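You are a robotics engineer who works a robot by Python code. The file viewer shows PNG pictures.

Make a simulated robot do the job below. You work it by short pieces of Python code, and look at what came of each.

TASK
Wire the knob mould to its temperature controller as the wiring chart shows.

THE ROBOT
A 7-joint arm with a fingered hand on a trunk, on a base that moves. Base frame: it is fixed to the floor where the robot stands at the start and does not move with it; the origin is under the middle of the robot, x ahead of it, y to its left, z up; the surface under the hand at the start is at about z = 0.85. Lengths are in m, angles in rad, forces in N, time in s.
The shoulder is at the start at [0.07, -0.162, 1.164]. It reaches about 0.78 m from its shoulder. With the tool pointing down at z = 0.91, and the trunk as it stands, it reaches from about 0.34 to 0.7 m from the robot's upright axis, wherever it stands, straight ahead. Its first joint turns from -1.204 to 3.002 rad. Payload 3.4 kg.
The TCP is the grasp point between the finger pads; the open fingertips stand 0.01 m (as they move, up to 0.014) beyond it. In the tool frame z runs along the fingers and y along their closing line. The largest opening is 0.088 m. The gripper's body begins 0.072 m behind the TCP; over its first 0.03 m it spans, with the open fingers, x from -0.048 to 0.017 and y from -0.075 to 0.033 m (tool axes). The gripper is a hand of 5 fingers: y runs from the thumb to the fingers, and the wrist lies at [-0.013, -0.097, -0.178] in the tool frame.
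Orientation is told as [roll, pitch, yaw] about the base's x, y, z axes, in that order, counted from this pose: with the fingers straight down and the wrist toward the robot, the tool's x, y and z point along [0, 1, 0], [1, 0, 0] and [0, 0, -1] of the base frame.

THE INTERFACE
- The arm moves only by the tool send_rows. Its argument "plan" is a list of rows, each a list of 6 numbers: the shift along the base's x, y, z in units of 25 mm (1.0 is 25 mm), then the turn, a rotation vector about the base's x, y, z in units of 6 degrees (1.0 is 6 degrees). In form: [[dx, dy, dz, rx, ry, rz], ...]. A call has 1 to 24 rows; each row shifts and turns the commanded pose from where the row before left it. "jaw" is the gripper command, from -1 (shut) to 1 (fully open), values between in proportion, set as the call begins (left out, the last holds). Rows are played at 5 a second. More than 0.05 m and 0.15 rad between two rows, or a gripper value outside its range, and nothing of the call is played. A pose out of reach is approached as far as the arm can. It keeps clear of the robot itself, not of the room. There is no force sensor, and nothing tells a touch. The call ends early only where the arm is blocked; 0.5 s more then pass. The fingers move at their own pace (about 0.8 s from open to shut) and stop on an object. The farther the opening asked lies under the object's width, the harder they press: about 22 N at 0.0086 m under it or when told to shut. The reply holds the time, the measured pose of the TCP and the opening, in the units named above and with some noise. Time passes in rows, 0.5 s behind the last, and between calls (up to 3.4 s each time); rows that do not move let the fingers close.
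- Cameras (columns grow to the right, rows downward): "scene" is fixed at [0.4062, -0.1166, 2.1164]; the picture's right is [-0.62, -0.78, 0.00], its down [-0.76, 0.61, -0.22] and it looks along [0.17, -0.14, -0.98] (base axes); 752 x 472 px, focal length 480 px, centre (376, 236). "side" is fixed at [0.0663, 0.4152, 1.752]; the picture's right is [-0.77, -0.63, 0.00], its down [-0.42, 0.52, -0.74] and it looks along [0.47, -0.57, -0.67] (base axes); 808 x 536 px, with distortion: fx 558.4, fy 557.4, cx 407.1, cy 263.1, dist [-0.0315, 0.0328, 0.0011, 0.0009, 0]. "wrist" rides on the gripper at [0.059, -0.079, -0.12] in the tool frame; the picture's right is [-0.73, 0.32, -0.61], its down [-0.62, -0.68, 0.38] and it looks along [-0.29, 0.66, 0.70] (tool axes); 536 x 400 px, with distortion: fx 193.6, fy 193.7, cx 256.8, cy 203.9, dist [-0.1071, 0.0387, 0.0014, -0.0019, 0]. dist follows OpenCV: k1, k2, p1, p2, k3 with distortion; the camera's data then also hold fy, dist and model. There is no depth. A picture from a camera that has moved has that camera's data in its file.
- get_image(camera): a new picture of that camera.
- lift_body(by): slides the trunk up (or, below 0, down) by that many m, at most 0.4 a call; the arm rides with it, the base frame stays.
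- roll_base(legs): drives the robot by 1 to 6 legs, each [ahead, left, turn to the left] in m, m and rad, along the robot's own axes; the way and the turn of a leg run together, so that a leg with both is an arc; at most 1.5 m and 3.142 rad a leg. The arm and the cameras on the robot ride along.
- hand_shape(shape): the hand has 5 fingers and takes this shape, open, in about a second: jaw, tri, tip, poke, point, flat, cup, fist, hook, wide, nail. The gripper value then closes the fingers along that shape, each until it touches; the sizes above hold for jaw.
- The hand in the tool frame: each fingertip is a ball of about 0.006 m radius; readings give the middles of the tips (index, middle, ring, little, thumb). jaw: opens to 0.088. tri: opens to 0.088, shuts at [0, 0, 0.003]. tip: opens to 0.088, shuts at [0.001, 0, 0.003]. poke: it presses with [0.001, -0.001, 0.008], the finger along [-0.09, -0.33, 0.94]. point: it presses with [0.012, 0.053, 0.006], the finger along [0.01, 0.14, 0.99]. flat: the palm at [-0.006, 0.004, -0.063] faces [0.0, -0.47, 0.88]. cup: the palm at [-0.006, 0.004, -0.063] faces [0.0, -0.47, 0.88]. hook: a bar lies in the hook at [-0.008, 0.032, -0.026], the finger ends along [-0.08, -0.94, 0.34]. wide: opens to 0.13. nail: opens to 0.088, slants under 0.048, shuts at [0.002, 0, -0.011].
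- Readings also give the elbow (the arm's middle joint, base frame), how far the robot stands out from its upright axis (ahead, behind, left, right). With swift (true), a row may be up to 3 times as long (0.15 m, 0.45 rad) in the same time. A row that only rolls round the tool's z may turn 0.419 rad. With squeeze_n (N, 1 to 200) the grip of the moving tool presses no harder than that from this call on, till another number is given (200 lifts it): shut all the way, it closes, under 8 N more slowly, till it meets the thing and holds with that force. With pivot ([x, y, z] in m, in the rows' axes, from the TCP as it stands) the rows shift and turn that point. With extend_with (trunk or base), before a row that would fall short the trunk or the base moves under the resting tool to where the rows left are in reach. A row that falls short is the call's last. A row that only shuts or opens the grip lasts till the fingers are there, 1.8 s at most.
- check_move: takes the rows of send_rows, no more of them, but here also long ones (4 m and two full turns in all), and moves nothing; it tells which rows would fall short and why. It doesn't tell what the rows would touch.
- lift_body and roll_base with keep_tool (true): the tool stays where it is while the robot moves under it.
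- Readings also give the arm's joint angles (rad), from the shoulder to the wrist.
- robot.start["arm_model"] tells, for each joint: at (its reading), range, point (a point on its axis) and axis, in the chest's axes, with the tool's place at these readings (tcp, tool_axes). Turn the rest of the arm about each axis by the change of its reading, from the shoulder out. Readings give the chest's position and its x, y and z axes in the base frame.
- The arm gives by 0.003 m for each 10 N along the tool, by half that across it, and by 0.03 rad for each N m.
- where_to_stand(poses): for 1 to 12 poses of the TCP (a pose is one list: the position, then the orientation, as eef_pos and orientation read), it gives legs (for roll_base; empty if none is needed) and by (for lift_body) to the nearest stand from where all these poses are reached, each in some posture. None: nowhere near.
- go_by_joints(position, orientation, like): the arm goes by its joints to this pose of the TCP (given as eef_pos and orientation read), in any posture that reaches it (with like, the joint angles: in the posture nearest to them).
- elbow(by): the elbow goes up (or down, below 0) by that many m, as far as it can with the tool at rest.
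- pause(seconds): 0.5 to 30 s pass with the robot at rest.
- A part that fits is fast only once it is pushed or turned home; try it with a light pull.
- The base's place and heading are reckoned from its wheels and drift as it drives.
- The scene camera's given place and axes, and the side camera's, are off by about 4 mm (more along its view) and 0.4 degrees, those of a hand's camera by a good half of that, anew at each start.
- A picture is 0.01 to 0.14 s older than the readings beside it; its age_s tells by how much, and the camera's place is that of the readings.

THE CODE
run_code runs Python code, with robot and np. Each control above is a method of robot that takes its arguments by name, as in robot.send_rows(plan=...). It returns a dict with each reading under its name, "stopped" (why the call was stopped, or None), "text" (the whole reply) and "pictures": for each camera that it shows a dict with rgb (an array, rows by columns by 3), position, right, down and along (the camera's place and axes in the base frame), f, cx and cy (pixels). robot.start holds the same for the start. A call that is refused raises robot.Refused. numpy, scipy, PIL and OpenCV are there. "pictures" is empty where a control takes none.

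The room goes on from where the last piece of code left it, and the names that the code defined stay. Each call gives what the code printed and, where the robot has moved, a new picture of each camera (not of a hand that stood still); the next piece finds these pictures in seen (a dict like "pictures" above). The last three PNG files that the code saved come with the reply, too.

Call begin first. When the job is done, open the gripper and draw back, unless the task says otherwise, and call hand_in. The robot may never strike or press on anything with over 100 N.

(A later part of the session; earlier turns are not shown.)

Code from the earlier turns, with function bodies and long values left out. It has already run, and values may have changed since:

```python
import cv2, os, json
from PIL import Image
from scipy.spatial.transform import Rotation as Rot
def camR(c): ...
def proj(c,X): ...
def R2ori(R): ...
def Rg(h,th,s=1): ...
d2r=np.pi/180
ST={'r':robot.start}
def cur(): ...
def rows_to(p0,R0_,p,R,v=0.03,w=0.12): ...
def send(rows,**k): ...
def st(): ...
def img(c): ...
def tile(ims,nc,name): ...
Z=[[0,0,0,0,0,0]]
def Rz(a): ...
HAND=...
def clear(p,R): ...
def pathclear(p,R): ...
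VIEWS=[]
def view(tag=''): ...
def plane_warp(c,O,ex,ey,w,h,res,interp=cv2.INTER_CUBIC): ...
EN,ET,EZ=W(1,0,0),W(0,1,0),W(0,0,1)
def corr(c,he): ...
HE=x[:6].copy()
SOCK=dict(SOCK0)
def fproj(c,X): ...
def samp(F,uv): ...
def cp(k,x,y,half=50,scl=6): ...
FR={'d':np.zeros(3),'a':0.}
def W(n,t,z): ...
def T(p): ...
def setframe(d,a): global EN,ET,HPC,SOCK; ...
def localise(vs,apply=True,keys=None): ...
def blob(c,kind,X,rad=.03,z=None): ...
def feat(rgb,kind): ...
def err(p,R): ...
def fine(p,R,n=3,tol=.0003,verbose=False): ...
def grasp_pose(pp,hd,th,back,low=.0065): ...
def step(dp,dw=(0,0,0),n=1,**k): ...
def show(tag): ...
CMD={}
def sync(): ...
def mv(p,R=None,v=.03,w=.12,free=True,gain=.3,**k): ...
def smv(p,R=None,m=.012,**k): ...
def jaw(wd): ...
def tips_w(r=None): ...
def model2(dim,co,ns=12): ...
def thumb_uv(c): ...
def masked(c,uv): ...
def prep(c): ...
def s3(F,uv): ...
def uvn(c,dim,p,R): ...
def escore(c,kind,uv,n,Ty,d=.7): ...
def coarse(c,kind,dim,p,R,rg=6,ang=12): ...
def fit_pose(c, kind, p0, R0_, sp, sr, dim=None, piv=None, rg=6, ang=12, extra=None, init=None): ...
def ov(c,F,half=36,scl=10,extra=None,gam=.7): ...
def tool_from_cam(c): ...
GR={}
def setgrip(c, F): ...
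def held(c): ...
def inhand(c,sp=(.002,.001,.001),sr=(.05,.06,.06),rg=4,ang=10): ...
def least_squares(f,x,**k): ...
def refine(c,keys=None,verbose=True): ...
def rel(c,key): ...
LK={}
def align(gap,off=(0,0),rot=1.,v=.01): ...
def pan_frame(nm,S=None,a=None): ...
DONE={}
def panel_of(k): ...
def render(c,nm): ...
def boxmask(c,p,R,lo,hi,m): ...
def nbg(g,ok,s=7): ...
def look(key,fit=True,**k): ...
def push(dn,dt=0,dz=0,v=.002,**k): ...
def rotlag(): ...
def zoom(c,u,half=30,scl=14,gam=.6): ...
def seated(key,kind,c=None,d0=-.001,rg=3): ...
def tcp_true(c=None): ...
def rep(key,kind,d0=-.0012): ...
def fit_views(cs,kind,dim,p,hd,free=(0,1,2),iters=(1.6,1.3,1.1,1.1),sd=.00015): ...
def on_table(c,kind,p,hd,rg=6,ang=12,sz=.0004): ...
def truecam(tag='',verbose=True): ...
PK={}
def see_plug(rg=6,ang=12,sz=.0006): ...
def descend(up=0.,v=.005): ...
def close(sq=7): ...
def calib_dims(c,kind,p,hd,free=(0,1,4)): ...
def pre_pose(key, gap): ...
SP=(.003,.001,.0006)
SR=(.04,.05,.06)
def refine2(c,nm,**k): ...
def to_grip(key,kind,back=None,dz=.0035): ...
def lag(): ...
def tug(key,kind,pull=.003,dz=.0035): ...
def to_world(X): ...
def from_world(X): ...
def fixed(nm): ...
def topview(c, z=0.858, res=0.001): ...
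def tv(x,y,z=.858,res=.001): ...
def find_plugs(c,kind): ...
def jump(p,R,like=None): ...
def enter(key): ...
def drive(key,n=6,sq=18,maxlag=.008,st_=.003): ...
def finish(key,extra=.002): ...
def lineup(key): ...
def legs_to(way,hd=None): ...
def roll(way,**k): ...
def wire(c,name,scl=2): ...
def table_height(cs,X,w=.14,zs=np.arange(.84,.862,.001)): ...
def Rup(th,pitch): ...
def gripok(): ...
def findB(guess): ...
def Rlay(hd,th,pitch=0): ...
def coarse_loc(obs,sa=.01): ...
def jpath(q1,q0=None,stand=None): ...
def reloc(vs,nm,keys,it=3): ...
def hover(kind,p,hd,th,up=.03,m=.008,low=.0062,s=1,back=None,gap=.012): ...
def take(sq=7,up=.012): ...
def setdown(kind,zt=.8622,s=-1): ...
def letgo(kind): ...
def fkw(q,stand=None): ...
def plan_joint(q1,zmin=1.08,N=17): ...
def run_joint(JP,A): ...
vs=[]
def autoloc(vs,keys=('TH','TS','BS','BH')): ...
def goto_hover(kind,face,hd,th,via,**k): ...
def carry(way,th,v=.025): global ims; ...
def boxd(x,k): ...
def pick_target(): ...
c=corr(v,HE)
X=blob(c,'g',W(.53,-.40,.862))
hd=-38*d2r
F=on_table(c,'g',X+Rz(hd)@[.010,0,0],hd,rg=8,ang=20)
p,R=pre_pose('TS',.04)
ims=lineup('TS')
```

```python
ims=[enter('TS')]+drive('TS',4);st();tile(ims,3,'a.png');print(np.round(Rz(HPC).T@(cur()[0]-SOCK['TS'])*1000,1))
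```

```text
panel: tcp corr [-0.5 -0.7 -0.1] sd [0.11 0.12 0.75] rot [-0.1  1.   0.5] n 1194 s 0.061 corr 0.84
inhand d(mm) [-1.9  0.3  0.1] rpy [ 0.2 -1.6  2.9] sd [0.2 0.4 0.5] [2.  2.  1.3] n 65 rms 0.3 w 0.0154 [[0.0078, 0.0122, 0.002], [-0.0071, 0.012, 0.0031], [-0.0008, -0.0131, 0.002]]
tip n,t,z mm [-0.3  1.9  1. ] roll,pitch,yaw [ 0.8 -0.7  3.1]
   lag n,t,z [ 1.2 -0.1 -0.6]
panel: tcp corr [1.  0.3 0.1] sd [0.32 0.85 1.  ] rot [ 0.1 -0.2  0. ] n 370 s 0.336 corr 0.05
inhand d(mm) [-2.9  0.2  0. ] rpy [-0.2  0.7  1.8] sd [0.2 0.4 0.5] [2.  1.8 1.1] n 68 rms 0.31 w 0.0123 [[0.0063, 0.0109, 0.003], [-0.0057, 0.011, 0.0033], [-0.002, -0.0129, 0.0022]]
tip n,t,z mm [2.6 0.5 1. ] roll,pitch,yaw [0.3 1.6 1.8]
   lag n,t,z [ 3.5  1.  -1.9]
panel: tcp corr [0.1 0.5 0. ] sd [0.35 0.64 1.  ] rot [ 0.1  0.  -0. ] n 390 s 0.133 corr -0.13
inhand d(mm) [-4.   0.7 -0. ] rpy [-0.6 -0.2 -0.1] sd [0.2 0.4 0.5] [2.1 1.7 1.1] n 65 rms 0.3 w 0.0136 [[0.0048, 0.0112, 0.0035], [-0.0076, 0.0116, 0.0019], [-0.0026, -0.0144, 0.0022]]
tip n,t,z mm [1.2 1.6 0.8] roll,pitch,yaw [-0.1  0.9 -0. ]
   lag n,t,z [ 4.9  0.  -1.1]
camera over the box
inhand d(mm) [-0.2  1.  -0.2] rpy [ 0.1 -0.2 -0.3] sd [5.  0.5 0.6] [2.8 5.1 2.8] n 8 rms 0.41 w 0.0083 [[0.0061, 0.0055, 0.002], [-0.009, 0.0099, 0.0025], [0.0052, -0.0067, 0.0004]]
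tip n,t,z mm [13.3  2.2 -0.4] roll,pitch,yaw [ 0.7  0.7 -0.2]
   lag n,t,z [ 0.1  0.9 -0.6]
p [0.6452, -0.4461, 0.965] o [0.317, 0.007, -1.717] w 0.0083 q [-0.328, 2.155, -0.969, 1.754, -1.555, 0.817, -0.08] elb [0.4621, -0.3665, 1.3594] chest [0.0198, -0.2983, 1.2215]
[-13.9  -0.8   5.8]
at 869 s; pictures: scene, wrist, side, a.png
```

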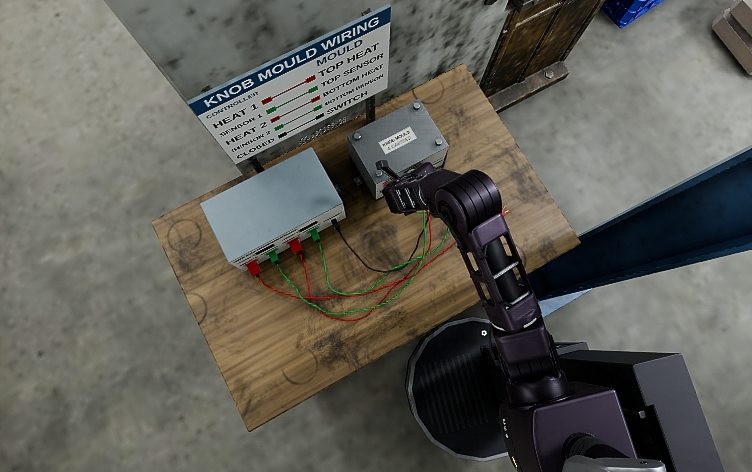

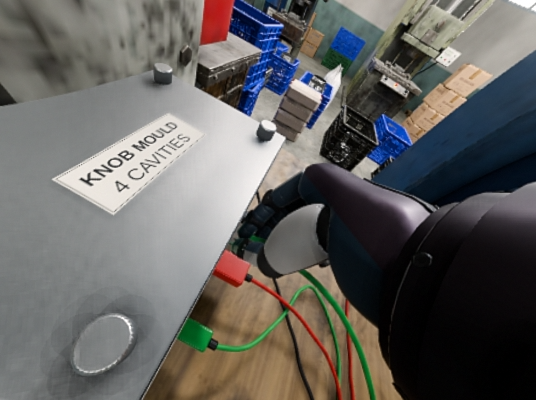

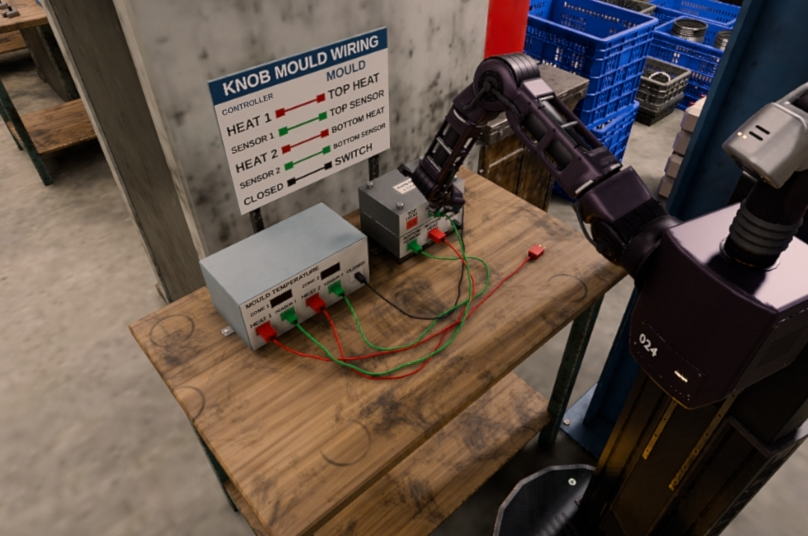

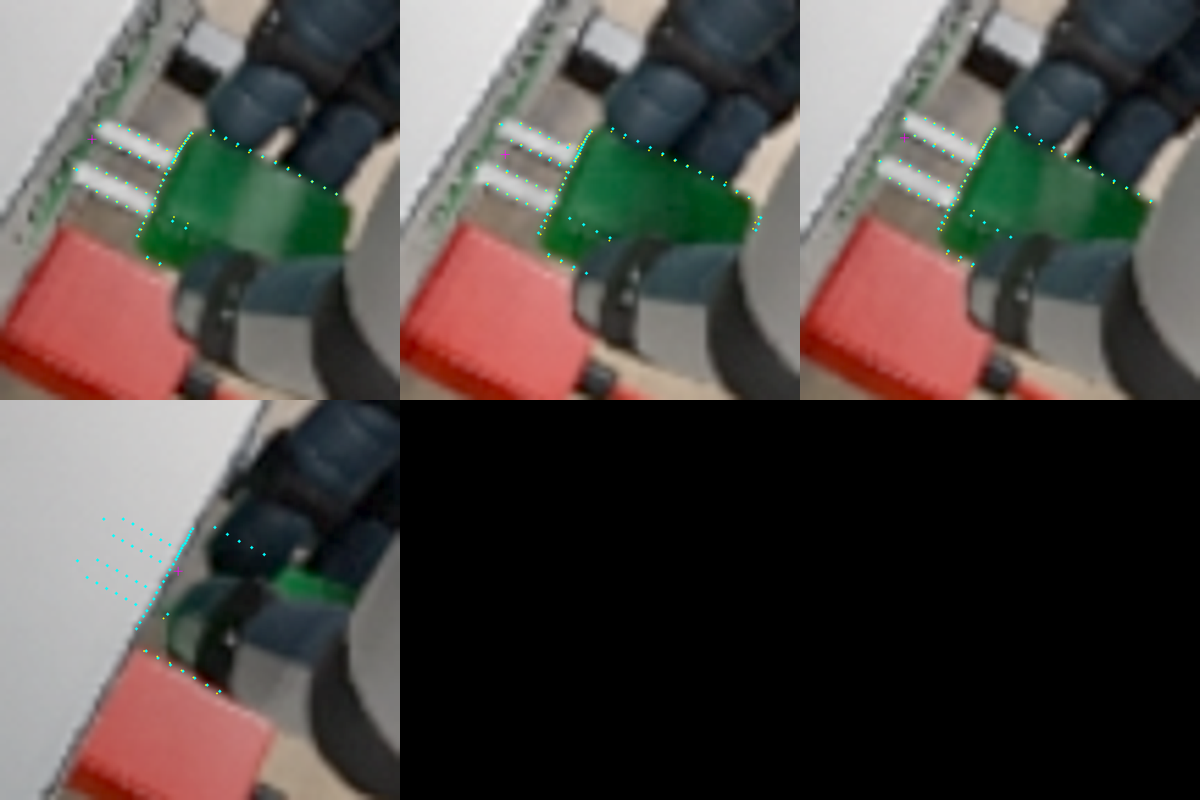

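```python
c=corr(view('chk'),HE);print(ST['r']['fingertips'],ST['r']['width'])
a1=zoom(c,(255,248),half=45,scl=9)
cd=fixed('side');a2=zoom(cd,proj(cd,SOCK['TS']+EN*-.02),half=30,scl=13,gam=.6)
cs=fixed('scene');a3=zoom(cs,proj(cs,SOCK['TS']+EN*-.02),half=30,scl=13)
tile([a1,a2],2,'a.png');a3.save('b.png')
```

```text
[[0.0048, -0.0008, -0.0001], [-0.0063, 0.0132, 0.004], [-0.0218, -0.0037, -0.0563], [-0.0309, -0.0042, -0.0583], [-0.0025, -0.0079, 0.0006]] 0.0082
at 871 s; pictures: scene, wrist, side, a.png, b.png
```

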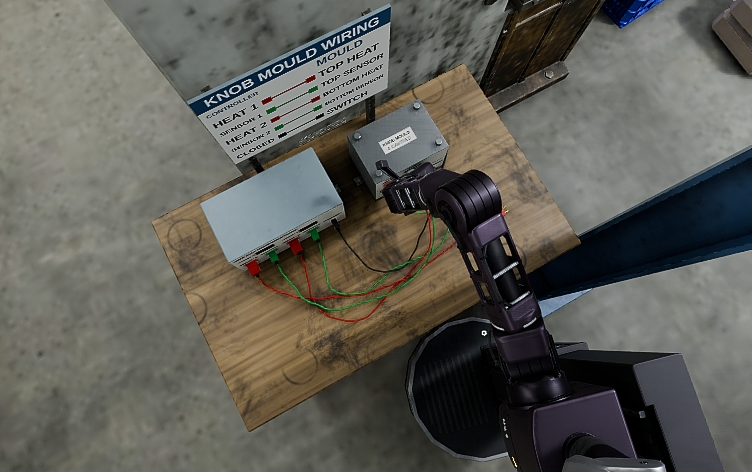

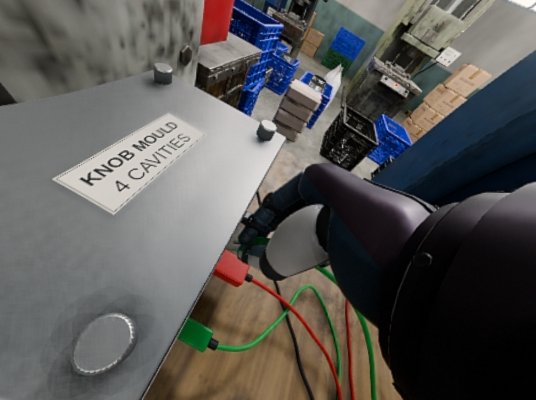

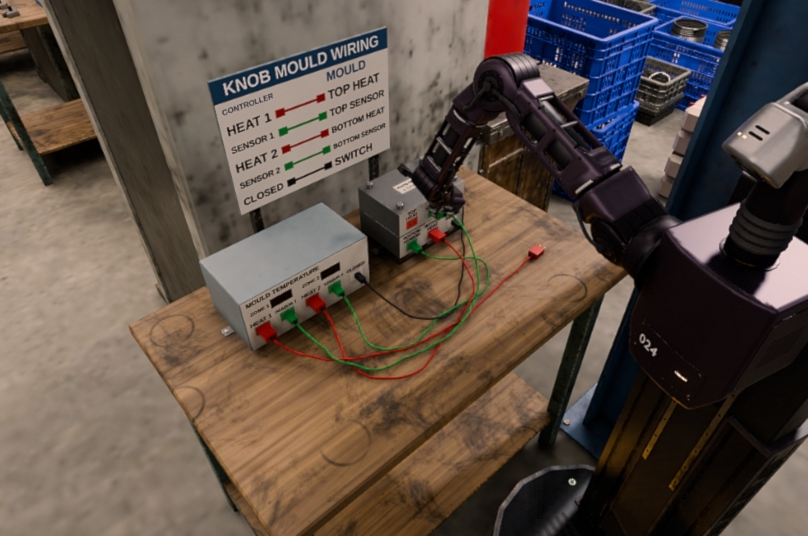

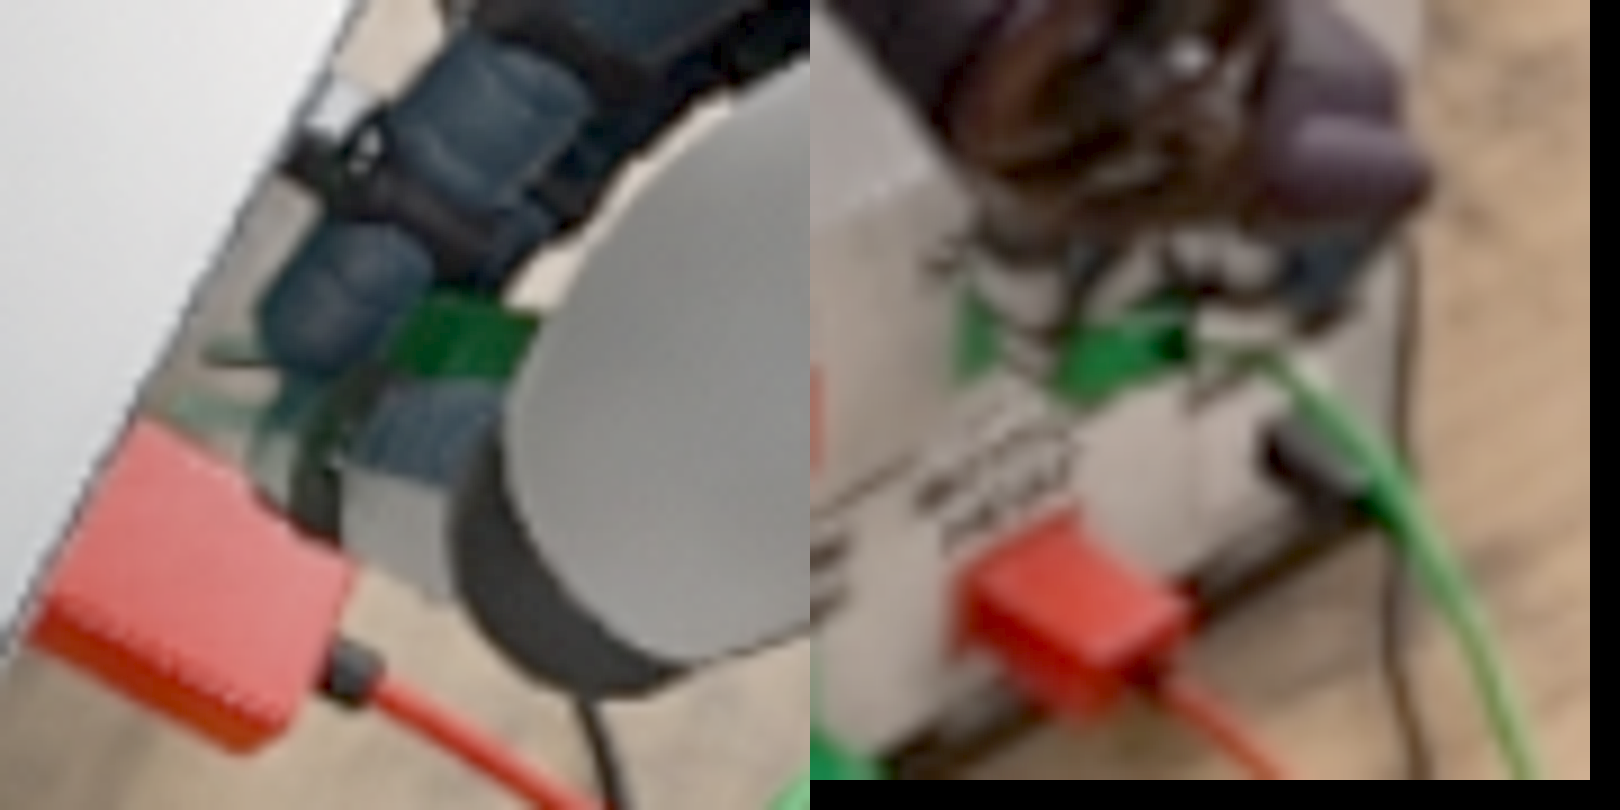

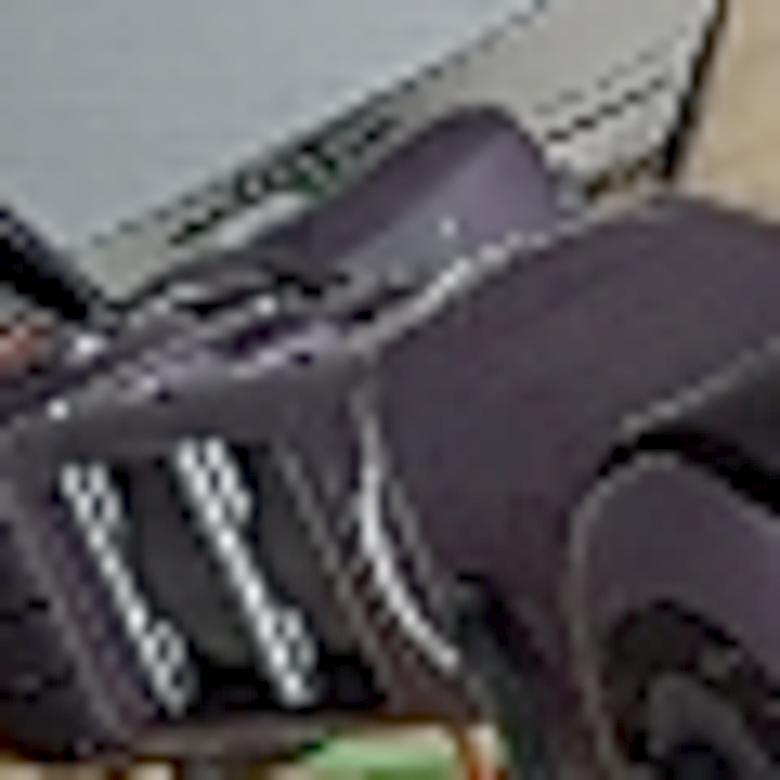

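```python
sync();p1=CMD['p']+Rz(HPC)@[-.035,-.01,0];R1=CMD['R']
p2=W(.63,-.42,.93);R2=Rg(-40*d2r,17*d2r);p3=W(.605,-.44,.885);R3=Rg(-60*d2r,14*d2r)
rows=rows_to(CMD['p'],R1,p1,R1,.018,.1)+rows_to(p1,R1,p2,R2,.022,.1)+rows_to(p2,R2,p3,R3,.016,.1)
print(len(rows),pathclear(p2,R2),clear(p3,R3))
send(rows,squeeze_n=11);CMD['p']=p3;CMD['R']=R3
c=corr(img('wrist'),HE);print(ST['r']['fingertips'],ST['r']['width'],T(cur()[0]))
cd=fixed('side');tile([zoom(c,(255,248),half=45,scl=9),zoom(cd,proj(cd,p3),half=30,scl=13)],2,'a.png')
```

```text
13 (np.float64(0.0034), 0, 'mould') (np.float64(0.0222), 1, 'table')
[[0.0058, 0.0015, 0.0], [-0.0054, 0.0109, 0.0029], [-0.0218, -0.0037, -0.0563], [-0.0309, -0.0042, -0.0583], [-0.0019, -0.0112, 0.0009]] 0.0092 [ 0.6037 -0.4394  0.885 ]
at 876 s; pictures: scene, wrist, side, a.png
```

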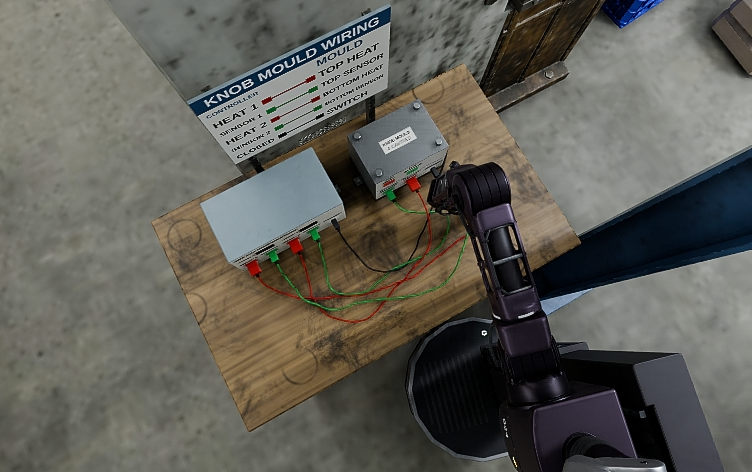

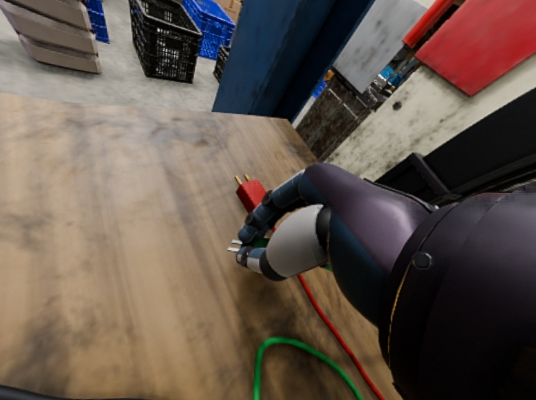

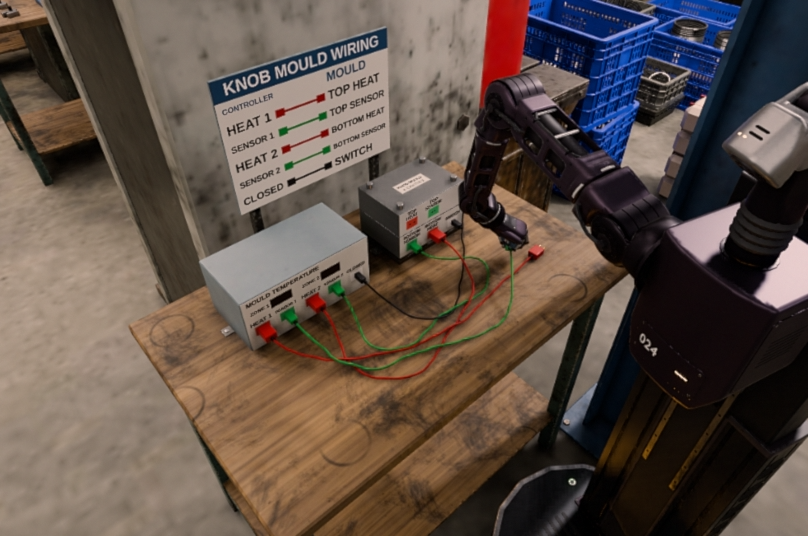

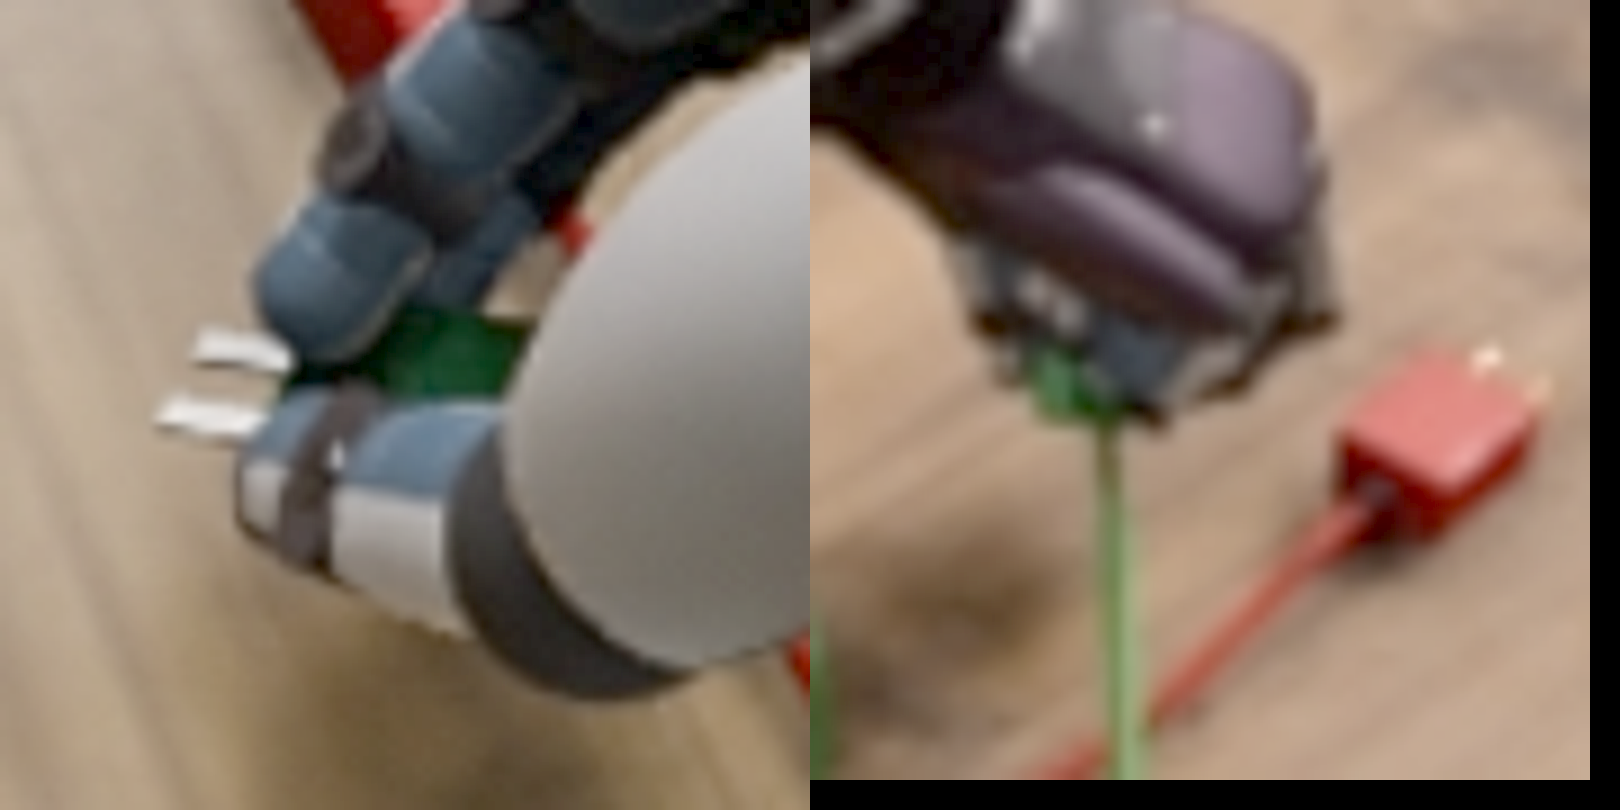

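```python
mv(W(.605,-.44,.8645),v=.005,free=False);send(Z*5,jaw=jaw(.034));GR['kind']=None
c=corr(view('A'),HE);X=blob(c,'g',W(.60,-.435,.862));print(T(X),lag())
hd=-40*d2r;F=on_table(c,'g',X+Rz(hd)@[.012,0,0],hd,rg=8,ang=25);print(T(F['p']),F['hd']/d2r,F['n'],F['rms'])
cd=fixed('side');tile([ov(c,F,scl=9),zoom(cd,proj(cd,p3),half=30,scl=11)],2,'a.png')
```

```text
[ 0.6015 -0.4324  0.862 ] [ 0.4 -0.4  0.5]
[ 0.6048 -0.4387  0.8578] -67.41956733751664 57 0.274200289325321
at 880 s; pictures: scene, wrist, side, a.png
```

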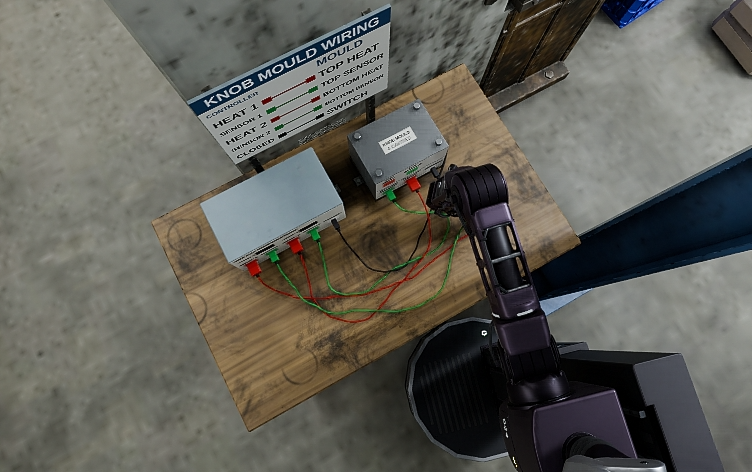

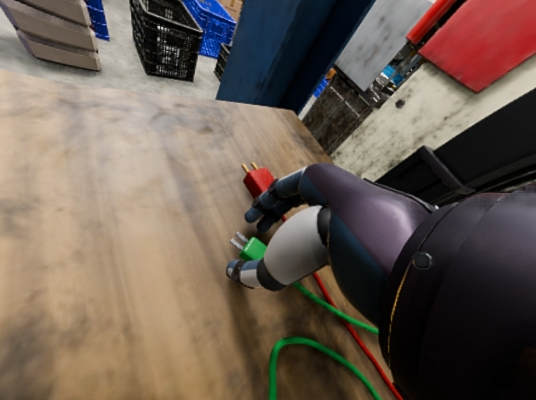

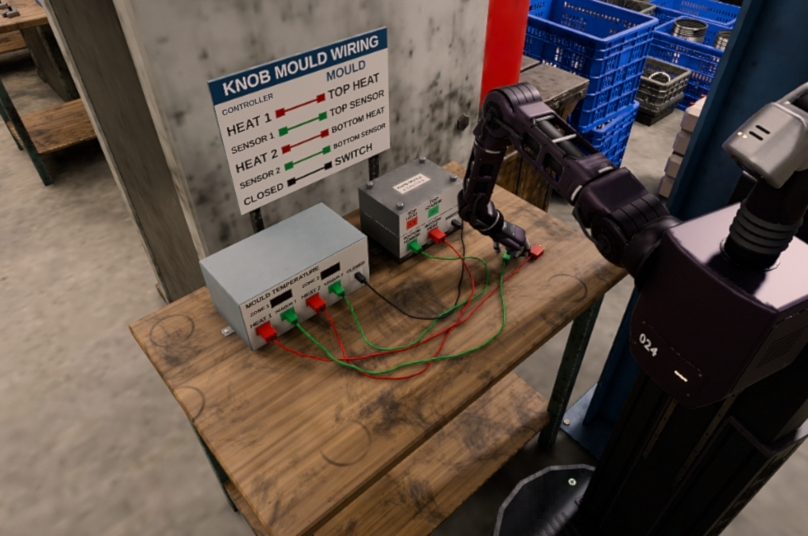

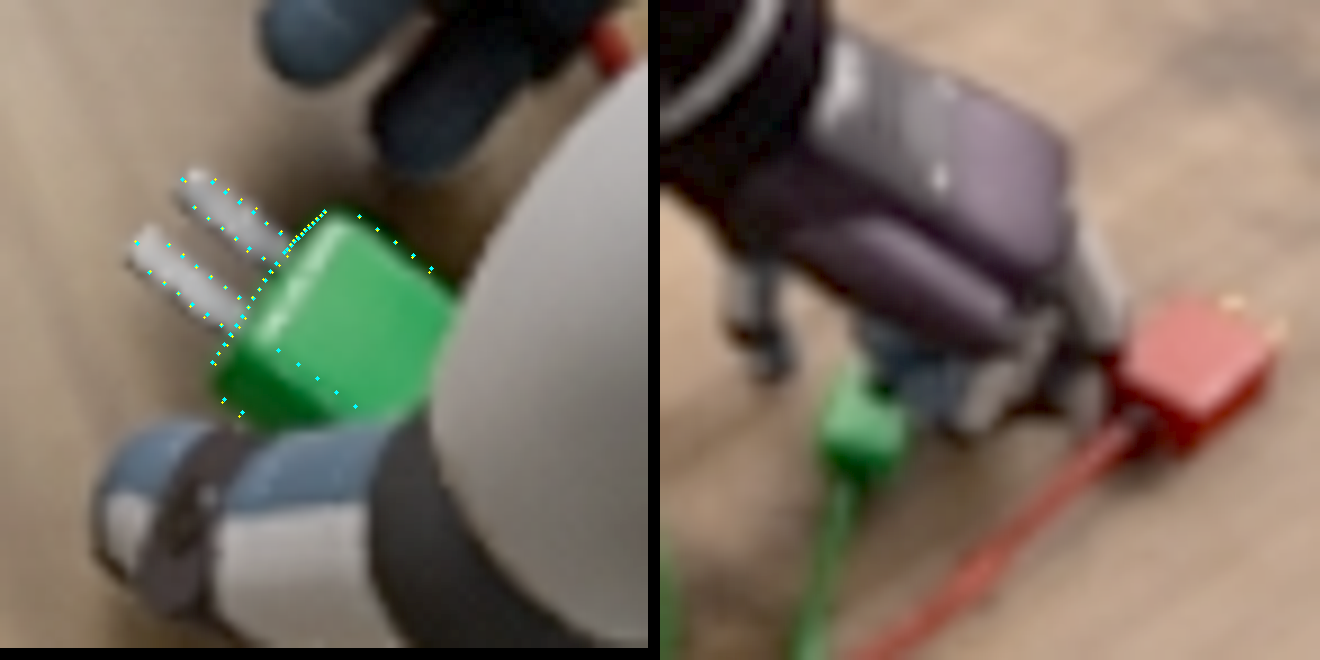

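```python
PK.update(kind='g',p=F['p'],hd=F['hd'],s=1)
i0=[i for i,v in enumerate(VIEWS) if v is vs[0]][0];D0=dict(DONE)
def rect(c,k,res=.00012):
    im=plane_warp(c,SOCK[k],-ET,-EZ,.044,.032,res).astype(float);return im
out=[];sel=[v for v in VIEWS[i0:] if v['tag']=='loc']+[v for v in VIEWS[i0:] if v['tag']=='SW'][:2]
for v in sel:
    DONE.clear();c=refine2(corr(v,HE),'mould',verbose=False)
    if c is None: continue
    for k in('TS','BS','TH'):
        u=fproj(c,SOCK[k])
        if not(25<u[0]<500 and 25<u[1]<380) or ((SOCK[k]-c['position'])@camR(c))[2]<.03: continue
        im=rect(c,k);im=(255*(im/255)**.7).astype(np.uint8).copy();h,w=im.shape[:2]
        for dx in(-.004,0,.004): cv2.drawMarker(im,(int(w/2+dx/.00012),h//2),(255,0,255),cv2.MARKER_CROSS,10,1)
        cv2.putText(im,k+' '+v['tag'],(5,20),0,.6,(255,255,0),1);out.append(Image.fromarray(im))
DONE.update(D0);tile(out,4,'a.png');print(DONE,len(out))
```

```text
{'CL': 'k', 'S2': 'g', 'H2': 'r', 'H1': 'r', 'S1': 'g', 'BS': 'g', 'SW': 'k', 'BH': 'r'} 10
at 880 s; pictures: a.png
```

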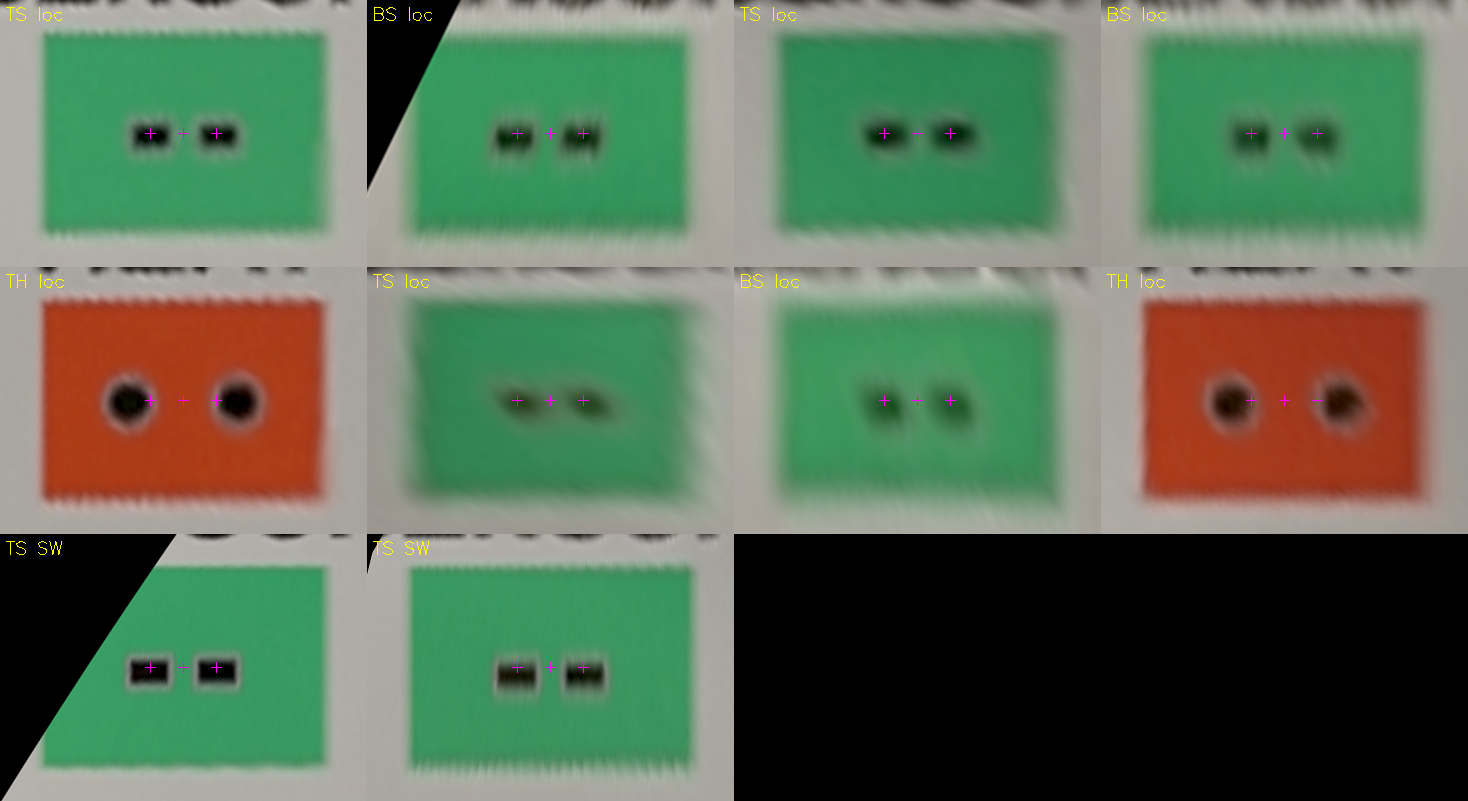

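```python
def close(sq=7):
    send(Z*5,jaw=-1,squeeze_n=sq);Ps=[];Rs=[]
    for i in range(3):
        im=see_plug(rg=4,sz=.0002);setgrip(PK['c'],PK['F']);Ps.append(GR['p'].copy());Rs.append(GR['R'].copy());GR['kind']=None
    GR['kind']=PK['kind'];GR['p']=np.mean(Ps,0);GR['R']=Rot.from_matrix(np.array(Rs)).mean().as_matrix();GR['p0']=GR['p'].copy();GR['R0']=GR['R'].copy()
    r=ST['r'];print('w',r['width'],[r['fingertips'][k] for k in(0,1,4)],'spread',np.round(np.ptp(Ps,axis=0)*1000,1));return im
mv(CMD['p']+[0,0,.025],v=.008,free=False)
print(hover('g',F['p'],F['hd'],22*d2r,up=.022,gap=.010,low=.0064,back=.018));ims=[see_plug(rg=8,sz=.0004)];descend(.008);ims.append(see_plug(sz=.0003));tile(ims,2,'a.png')
gp,gR=pick_target();print(round(boxd(T(gp+gR@np.array(HAND[10][0])),'mould'),3))
```

```text
True
cam by reading plug [ 0.6062 -0.439   0.8577] hd -70.0 rel [ 18.6   4.1 -27.8] dh -2.8 dz -0.1 n 68 rms 0.28
cam by reading plug [ 0.6065 -0.4389  0.8578] hd -69.7 rel [ 18.7   1.3 -13.2] dh 0.2 dz -0.0 n 76 rms 0.27
0.113
at 884 s; pictures: scene, wrist, side, a.png
```

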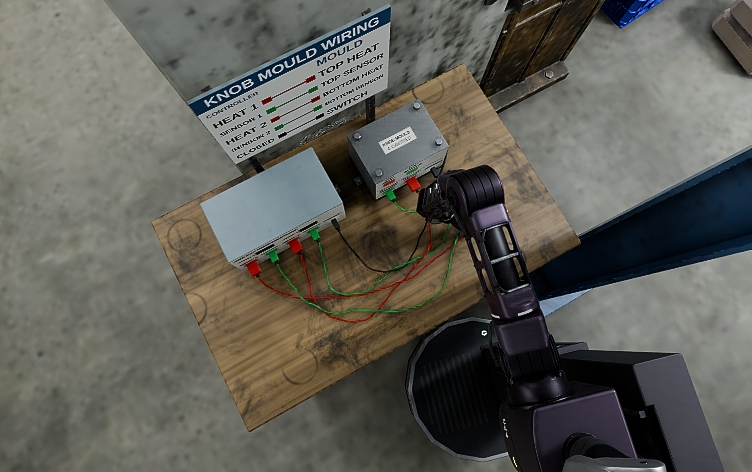

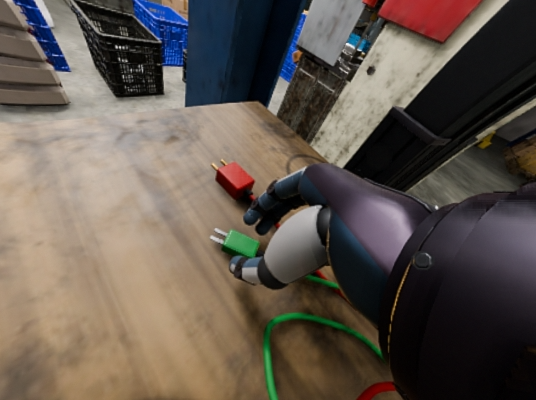

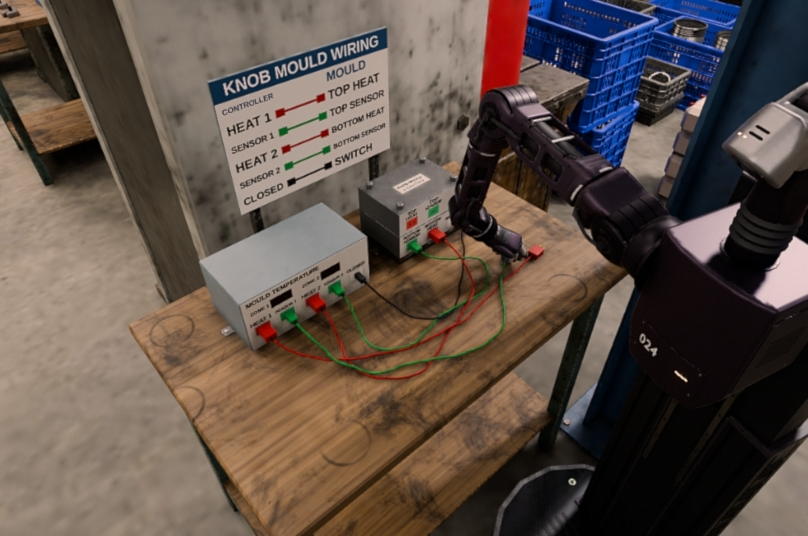

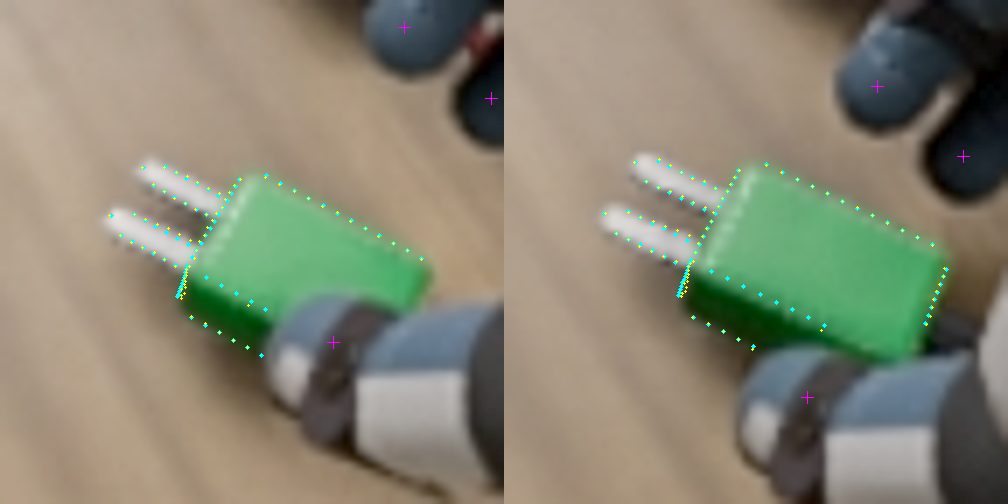

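```python
ims=take(sq=8);tile(ims,3,'b.png');ims=[]
mv(CMD['p']+[0,0,.05],v=.012,free=False)
print(carry([((.60,-.39,.97),-35),((.64,-.335,.985),-12)],22,v=.02))
tile(ims,2,'a.png')
```

```text
cam by reading plug [ 0.606  -0.4397  0.8578] hd -69.2 rel [18.6  0.2 -7.1] dh 0.8 dz -0.0 n 81 rms 0.25
cam by reading plug [ 0.6063 -0.4398  0.8578] hd -72.0 rel [18.9  1.5 -7.1] dh -2.0 dz -0.0 n 70 rms 0.3
cam by reading plug [ 0.6064 -0.4398  0.8578] hd -71.9 rel [18.9  1.5 -7.1] dh -1.9 dz -0.0 n 71 rms 0.31
cam by reading plug [ 0.6064 -0.4398  0.8578] hd -71.8 rel [18.9  1.4 -7.1] dh -1.8 dz -0.0 n 68 rms 0.27
w 0.0137 [[0.0063, 0.0122, 0.0034], [-0.0075, 0.012, 0.0029], [0.0011, -0.0139, 0.0024]] spread [0.1 0.  0. ]
inhand d(mm) [-0.3  0.  -0.4] rpy [ 0.2  0.6 -0.4] sd [0.1 0.3 0.5] [1.8 1.4 0.8] n 71 rms 0.32 w 0.0146 [[0.0083, 0.0119, 0.0031], [-0.0086, 0.0115, 0.0024], [0.0011, -0.0139, 0.0024]]
inhand d(mm) [-0.2 -0.3 -0.1] rpy [ 1.5 -0.7  1.2] sd [0.1 0.3 0.5] [2.  1.4 0.9] n 75 rms 0.33 w 0.0146 [[0.0083, 0.0119, 0.0031], [-0.0086, 0.0115, 0.0024], [0.0011, -0.0139, 0.0024]]
[ 0.5982 -0.3893  0.9689] [-0.339, 2.279, -1.143, 2.185, -1.532, 0.735, 0.517]
inhand d(mm) [ 0.1 -0.2 -0.1] rpy [ 3.2  1.1 -2.5] sd [0.1 0.3 0.5] [1.8 1.4 1. ] n 72 rms 0.31 w 0.0141 [[0.0075, 0.0132, 0.0027], [-0.0079, 0.011, 0.0024], [0.0006, -0.0144, 0.0022]]
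[ 0.6387 -0.3363  0.985 ] [-0.361, 2.349, -1.025, 2.222, -1.817, 0.768, 0.489]
True
at 896 s; pictures: scene, wrist, side, b.png, a.png
```

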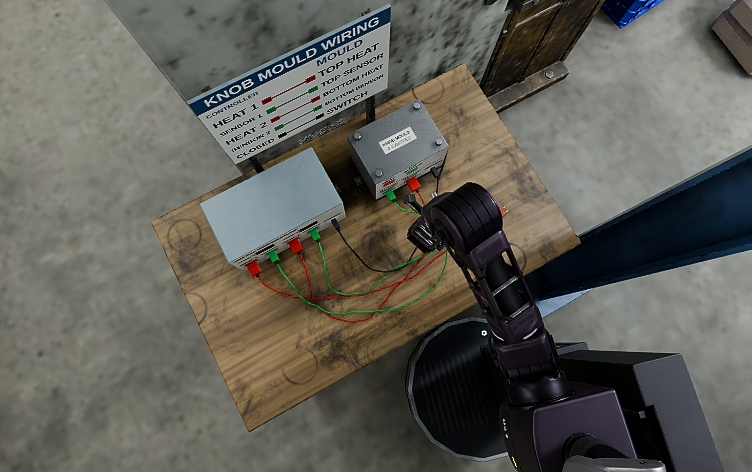

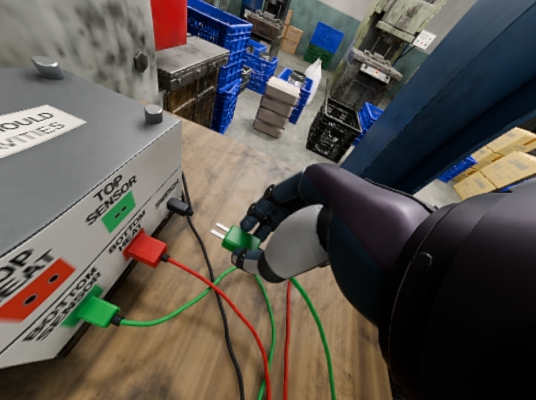

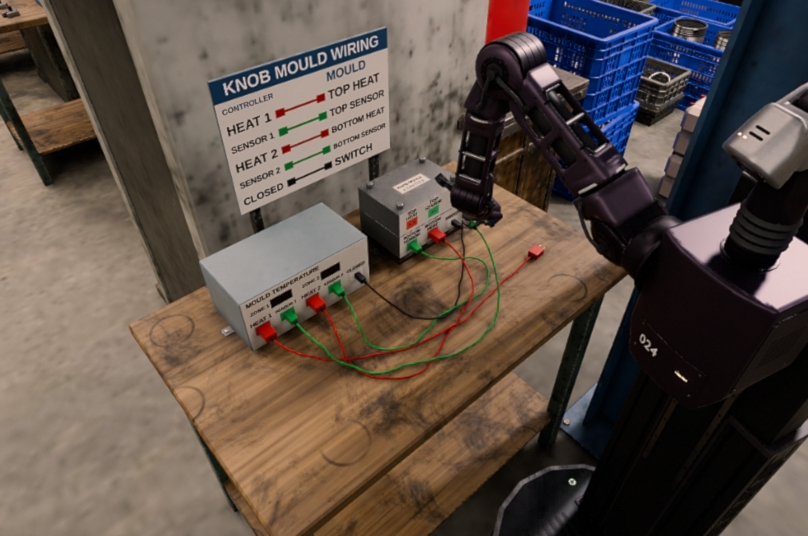

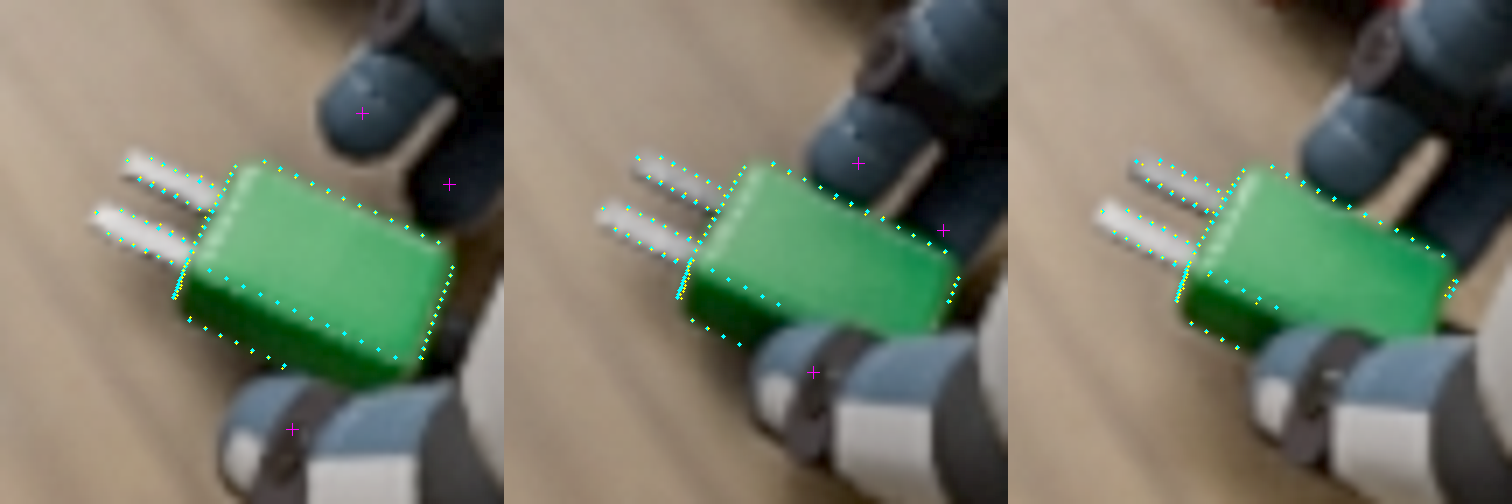

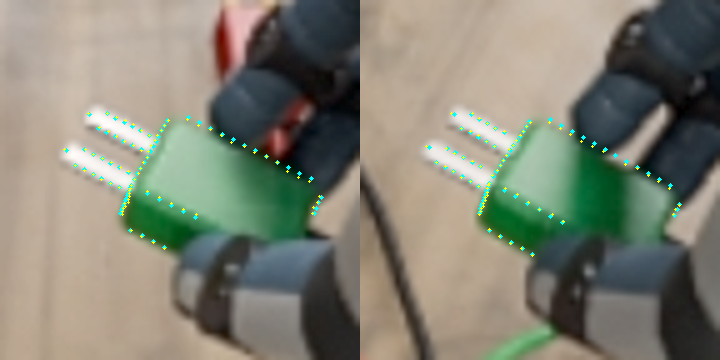

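```python
def trim(key,gap=.0018,n=4,tol=.0006):
    ims=[]
    for i in range(n):
        d=LK['d']
        if i and abs(d[1])<tol and abs(d[2])<tol and abs(d[0]+gap)<.001: break
        push(np.clip(-gap-d[0],-.002,.002)*.8,-.8*d[1],-.8*d[2],v=.001);ims.append(look(key,sp=SP,sr=SR).resize((504,504)))
    return ims
p,R=pre_pose('TS',.04);print(T(p),R2ori(R),clear(*pre_pose('TS',-.012)))
assert smv(p,R,v=.012,w=.08)
ims=lineup('TS');ims+=trim('TS');st();tile(ims[-3:],3,'a.png')
```

```text
[ 0.68   -0.3269  0.9639] [ 0.3962 -0.0602 -1.6702] (np.float64(0.0018), 0, 'mould')
panel: tcp corr [-0.1  0.3  0.4] sd [0.04 0.03 0.06] rot [2.3 4.2 0.2] n 11831 s 0.041 corr 0.98
inhand d(mm) [-0.4  0.1 -0.3] rpy [-0.   1.4 -1.7] sd [0.1 0.3 0.5] [1.8 1.4 0.9] n 69 rms 0.35 w 0.0143 [[0.0075, 0.0132, 0.0027], [-0.0079, 0.011, 0.0024], [0.0004, -0.0146, 0.0022]]
tip n,t,z mm [-41.5  -0.9  -0.9] roll,pitch,yaw [-3.2  0.6  0.7]
   lag n,t,z [ 0.9 -0.   0.6]
panel: tcp corr [-0.7  0.6  0.1] sd [0.05 0.03 0.13] rot [ 1.6  3.4 -2. ] n 7104 s 0.051 corr 0.96
inhand d(mm) [-0.1  0.2 -0.3] rpy [ 0.2  0.3 -0.9] sd [0.1 0.3 0.5] [1.8 1.2 0.8] n 72 rms 0.31 w 0.0143 [[0.0075, 0.0132, 0.0027], [-0.0079, 0.011, 0.0024], [0.0004, -0.0146, 0.0022]]
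tip n,t,z mm [-14.6   1.1   0.9] roll,pitch,yaw [ 0.4 -1.3  0.9]
   lag n,t,z [ 0.9 -1.6 -2. ]
panel: tcp corr [0.  0.7 0.7] sd [0.07 0.05 0.23] rot [ 0.7  2.9 -0.6] n 4738 s 0.059 corr 0.93
inhand d(mm) [-0.   0.5 -0.1] rpy [ 1.2 -1.9 -0.5] sd [0.1 0.3 0.5] [1.8 1.3 0.8] n 71 rms 0.31 w 0.0143 [[0.0075, 0.0132, 0.0027], [-0.0079, 0.011, 0.0024], [0.0004, -0.0146, 0.0022]]
tip n,t,z mm [-2.6  0.6  1. ] roll,pitch,yaw [ 1.1 -2.9  0.7]
   lag n,t,z [ 0.4 -0.2  0.5]
panel: tcp corr [-0.1 -0.3 -0.3] sd [0.08 0.05 0.25] rot [0.4 1.1 0.1] n 4569 s 0.062 corr 0.93
inhand d(mm) [-0.2  0.4 -0.2] rpy [ 0.6 -1.1 -0.3] sd [0.1 0.4 0.5] [1.8 1.3 0.8] n 70 rms 0.33 w 0.0143 [[0.0068, 0.0121, 0.0036], [-0.0079, 0.011, 0.0024], [0.0004, -0.0146, 0.0022]]
tip n,t,z mm [-1.6  0.4 -0.5] roll,pitch,yaw [ 0.5 -2.   1. ]
   lag n,t,z [-0.1 -0.8  0.1]
p [0.6272, -0.4446, 0.963] o [0.399, -0.007, -1.692] w 0.0143 q [-0.445, 2.225, -0.97, 1.906, -1.752, 0.721, 0.234] elb [0.4606, -0.338, 1.3671] chest [0.0192, -0.2985, 1.2228]
at 902 s; pictures: scene, wrist, side, a.png
```

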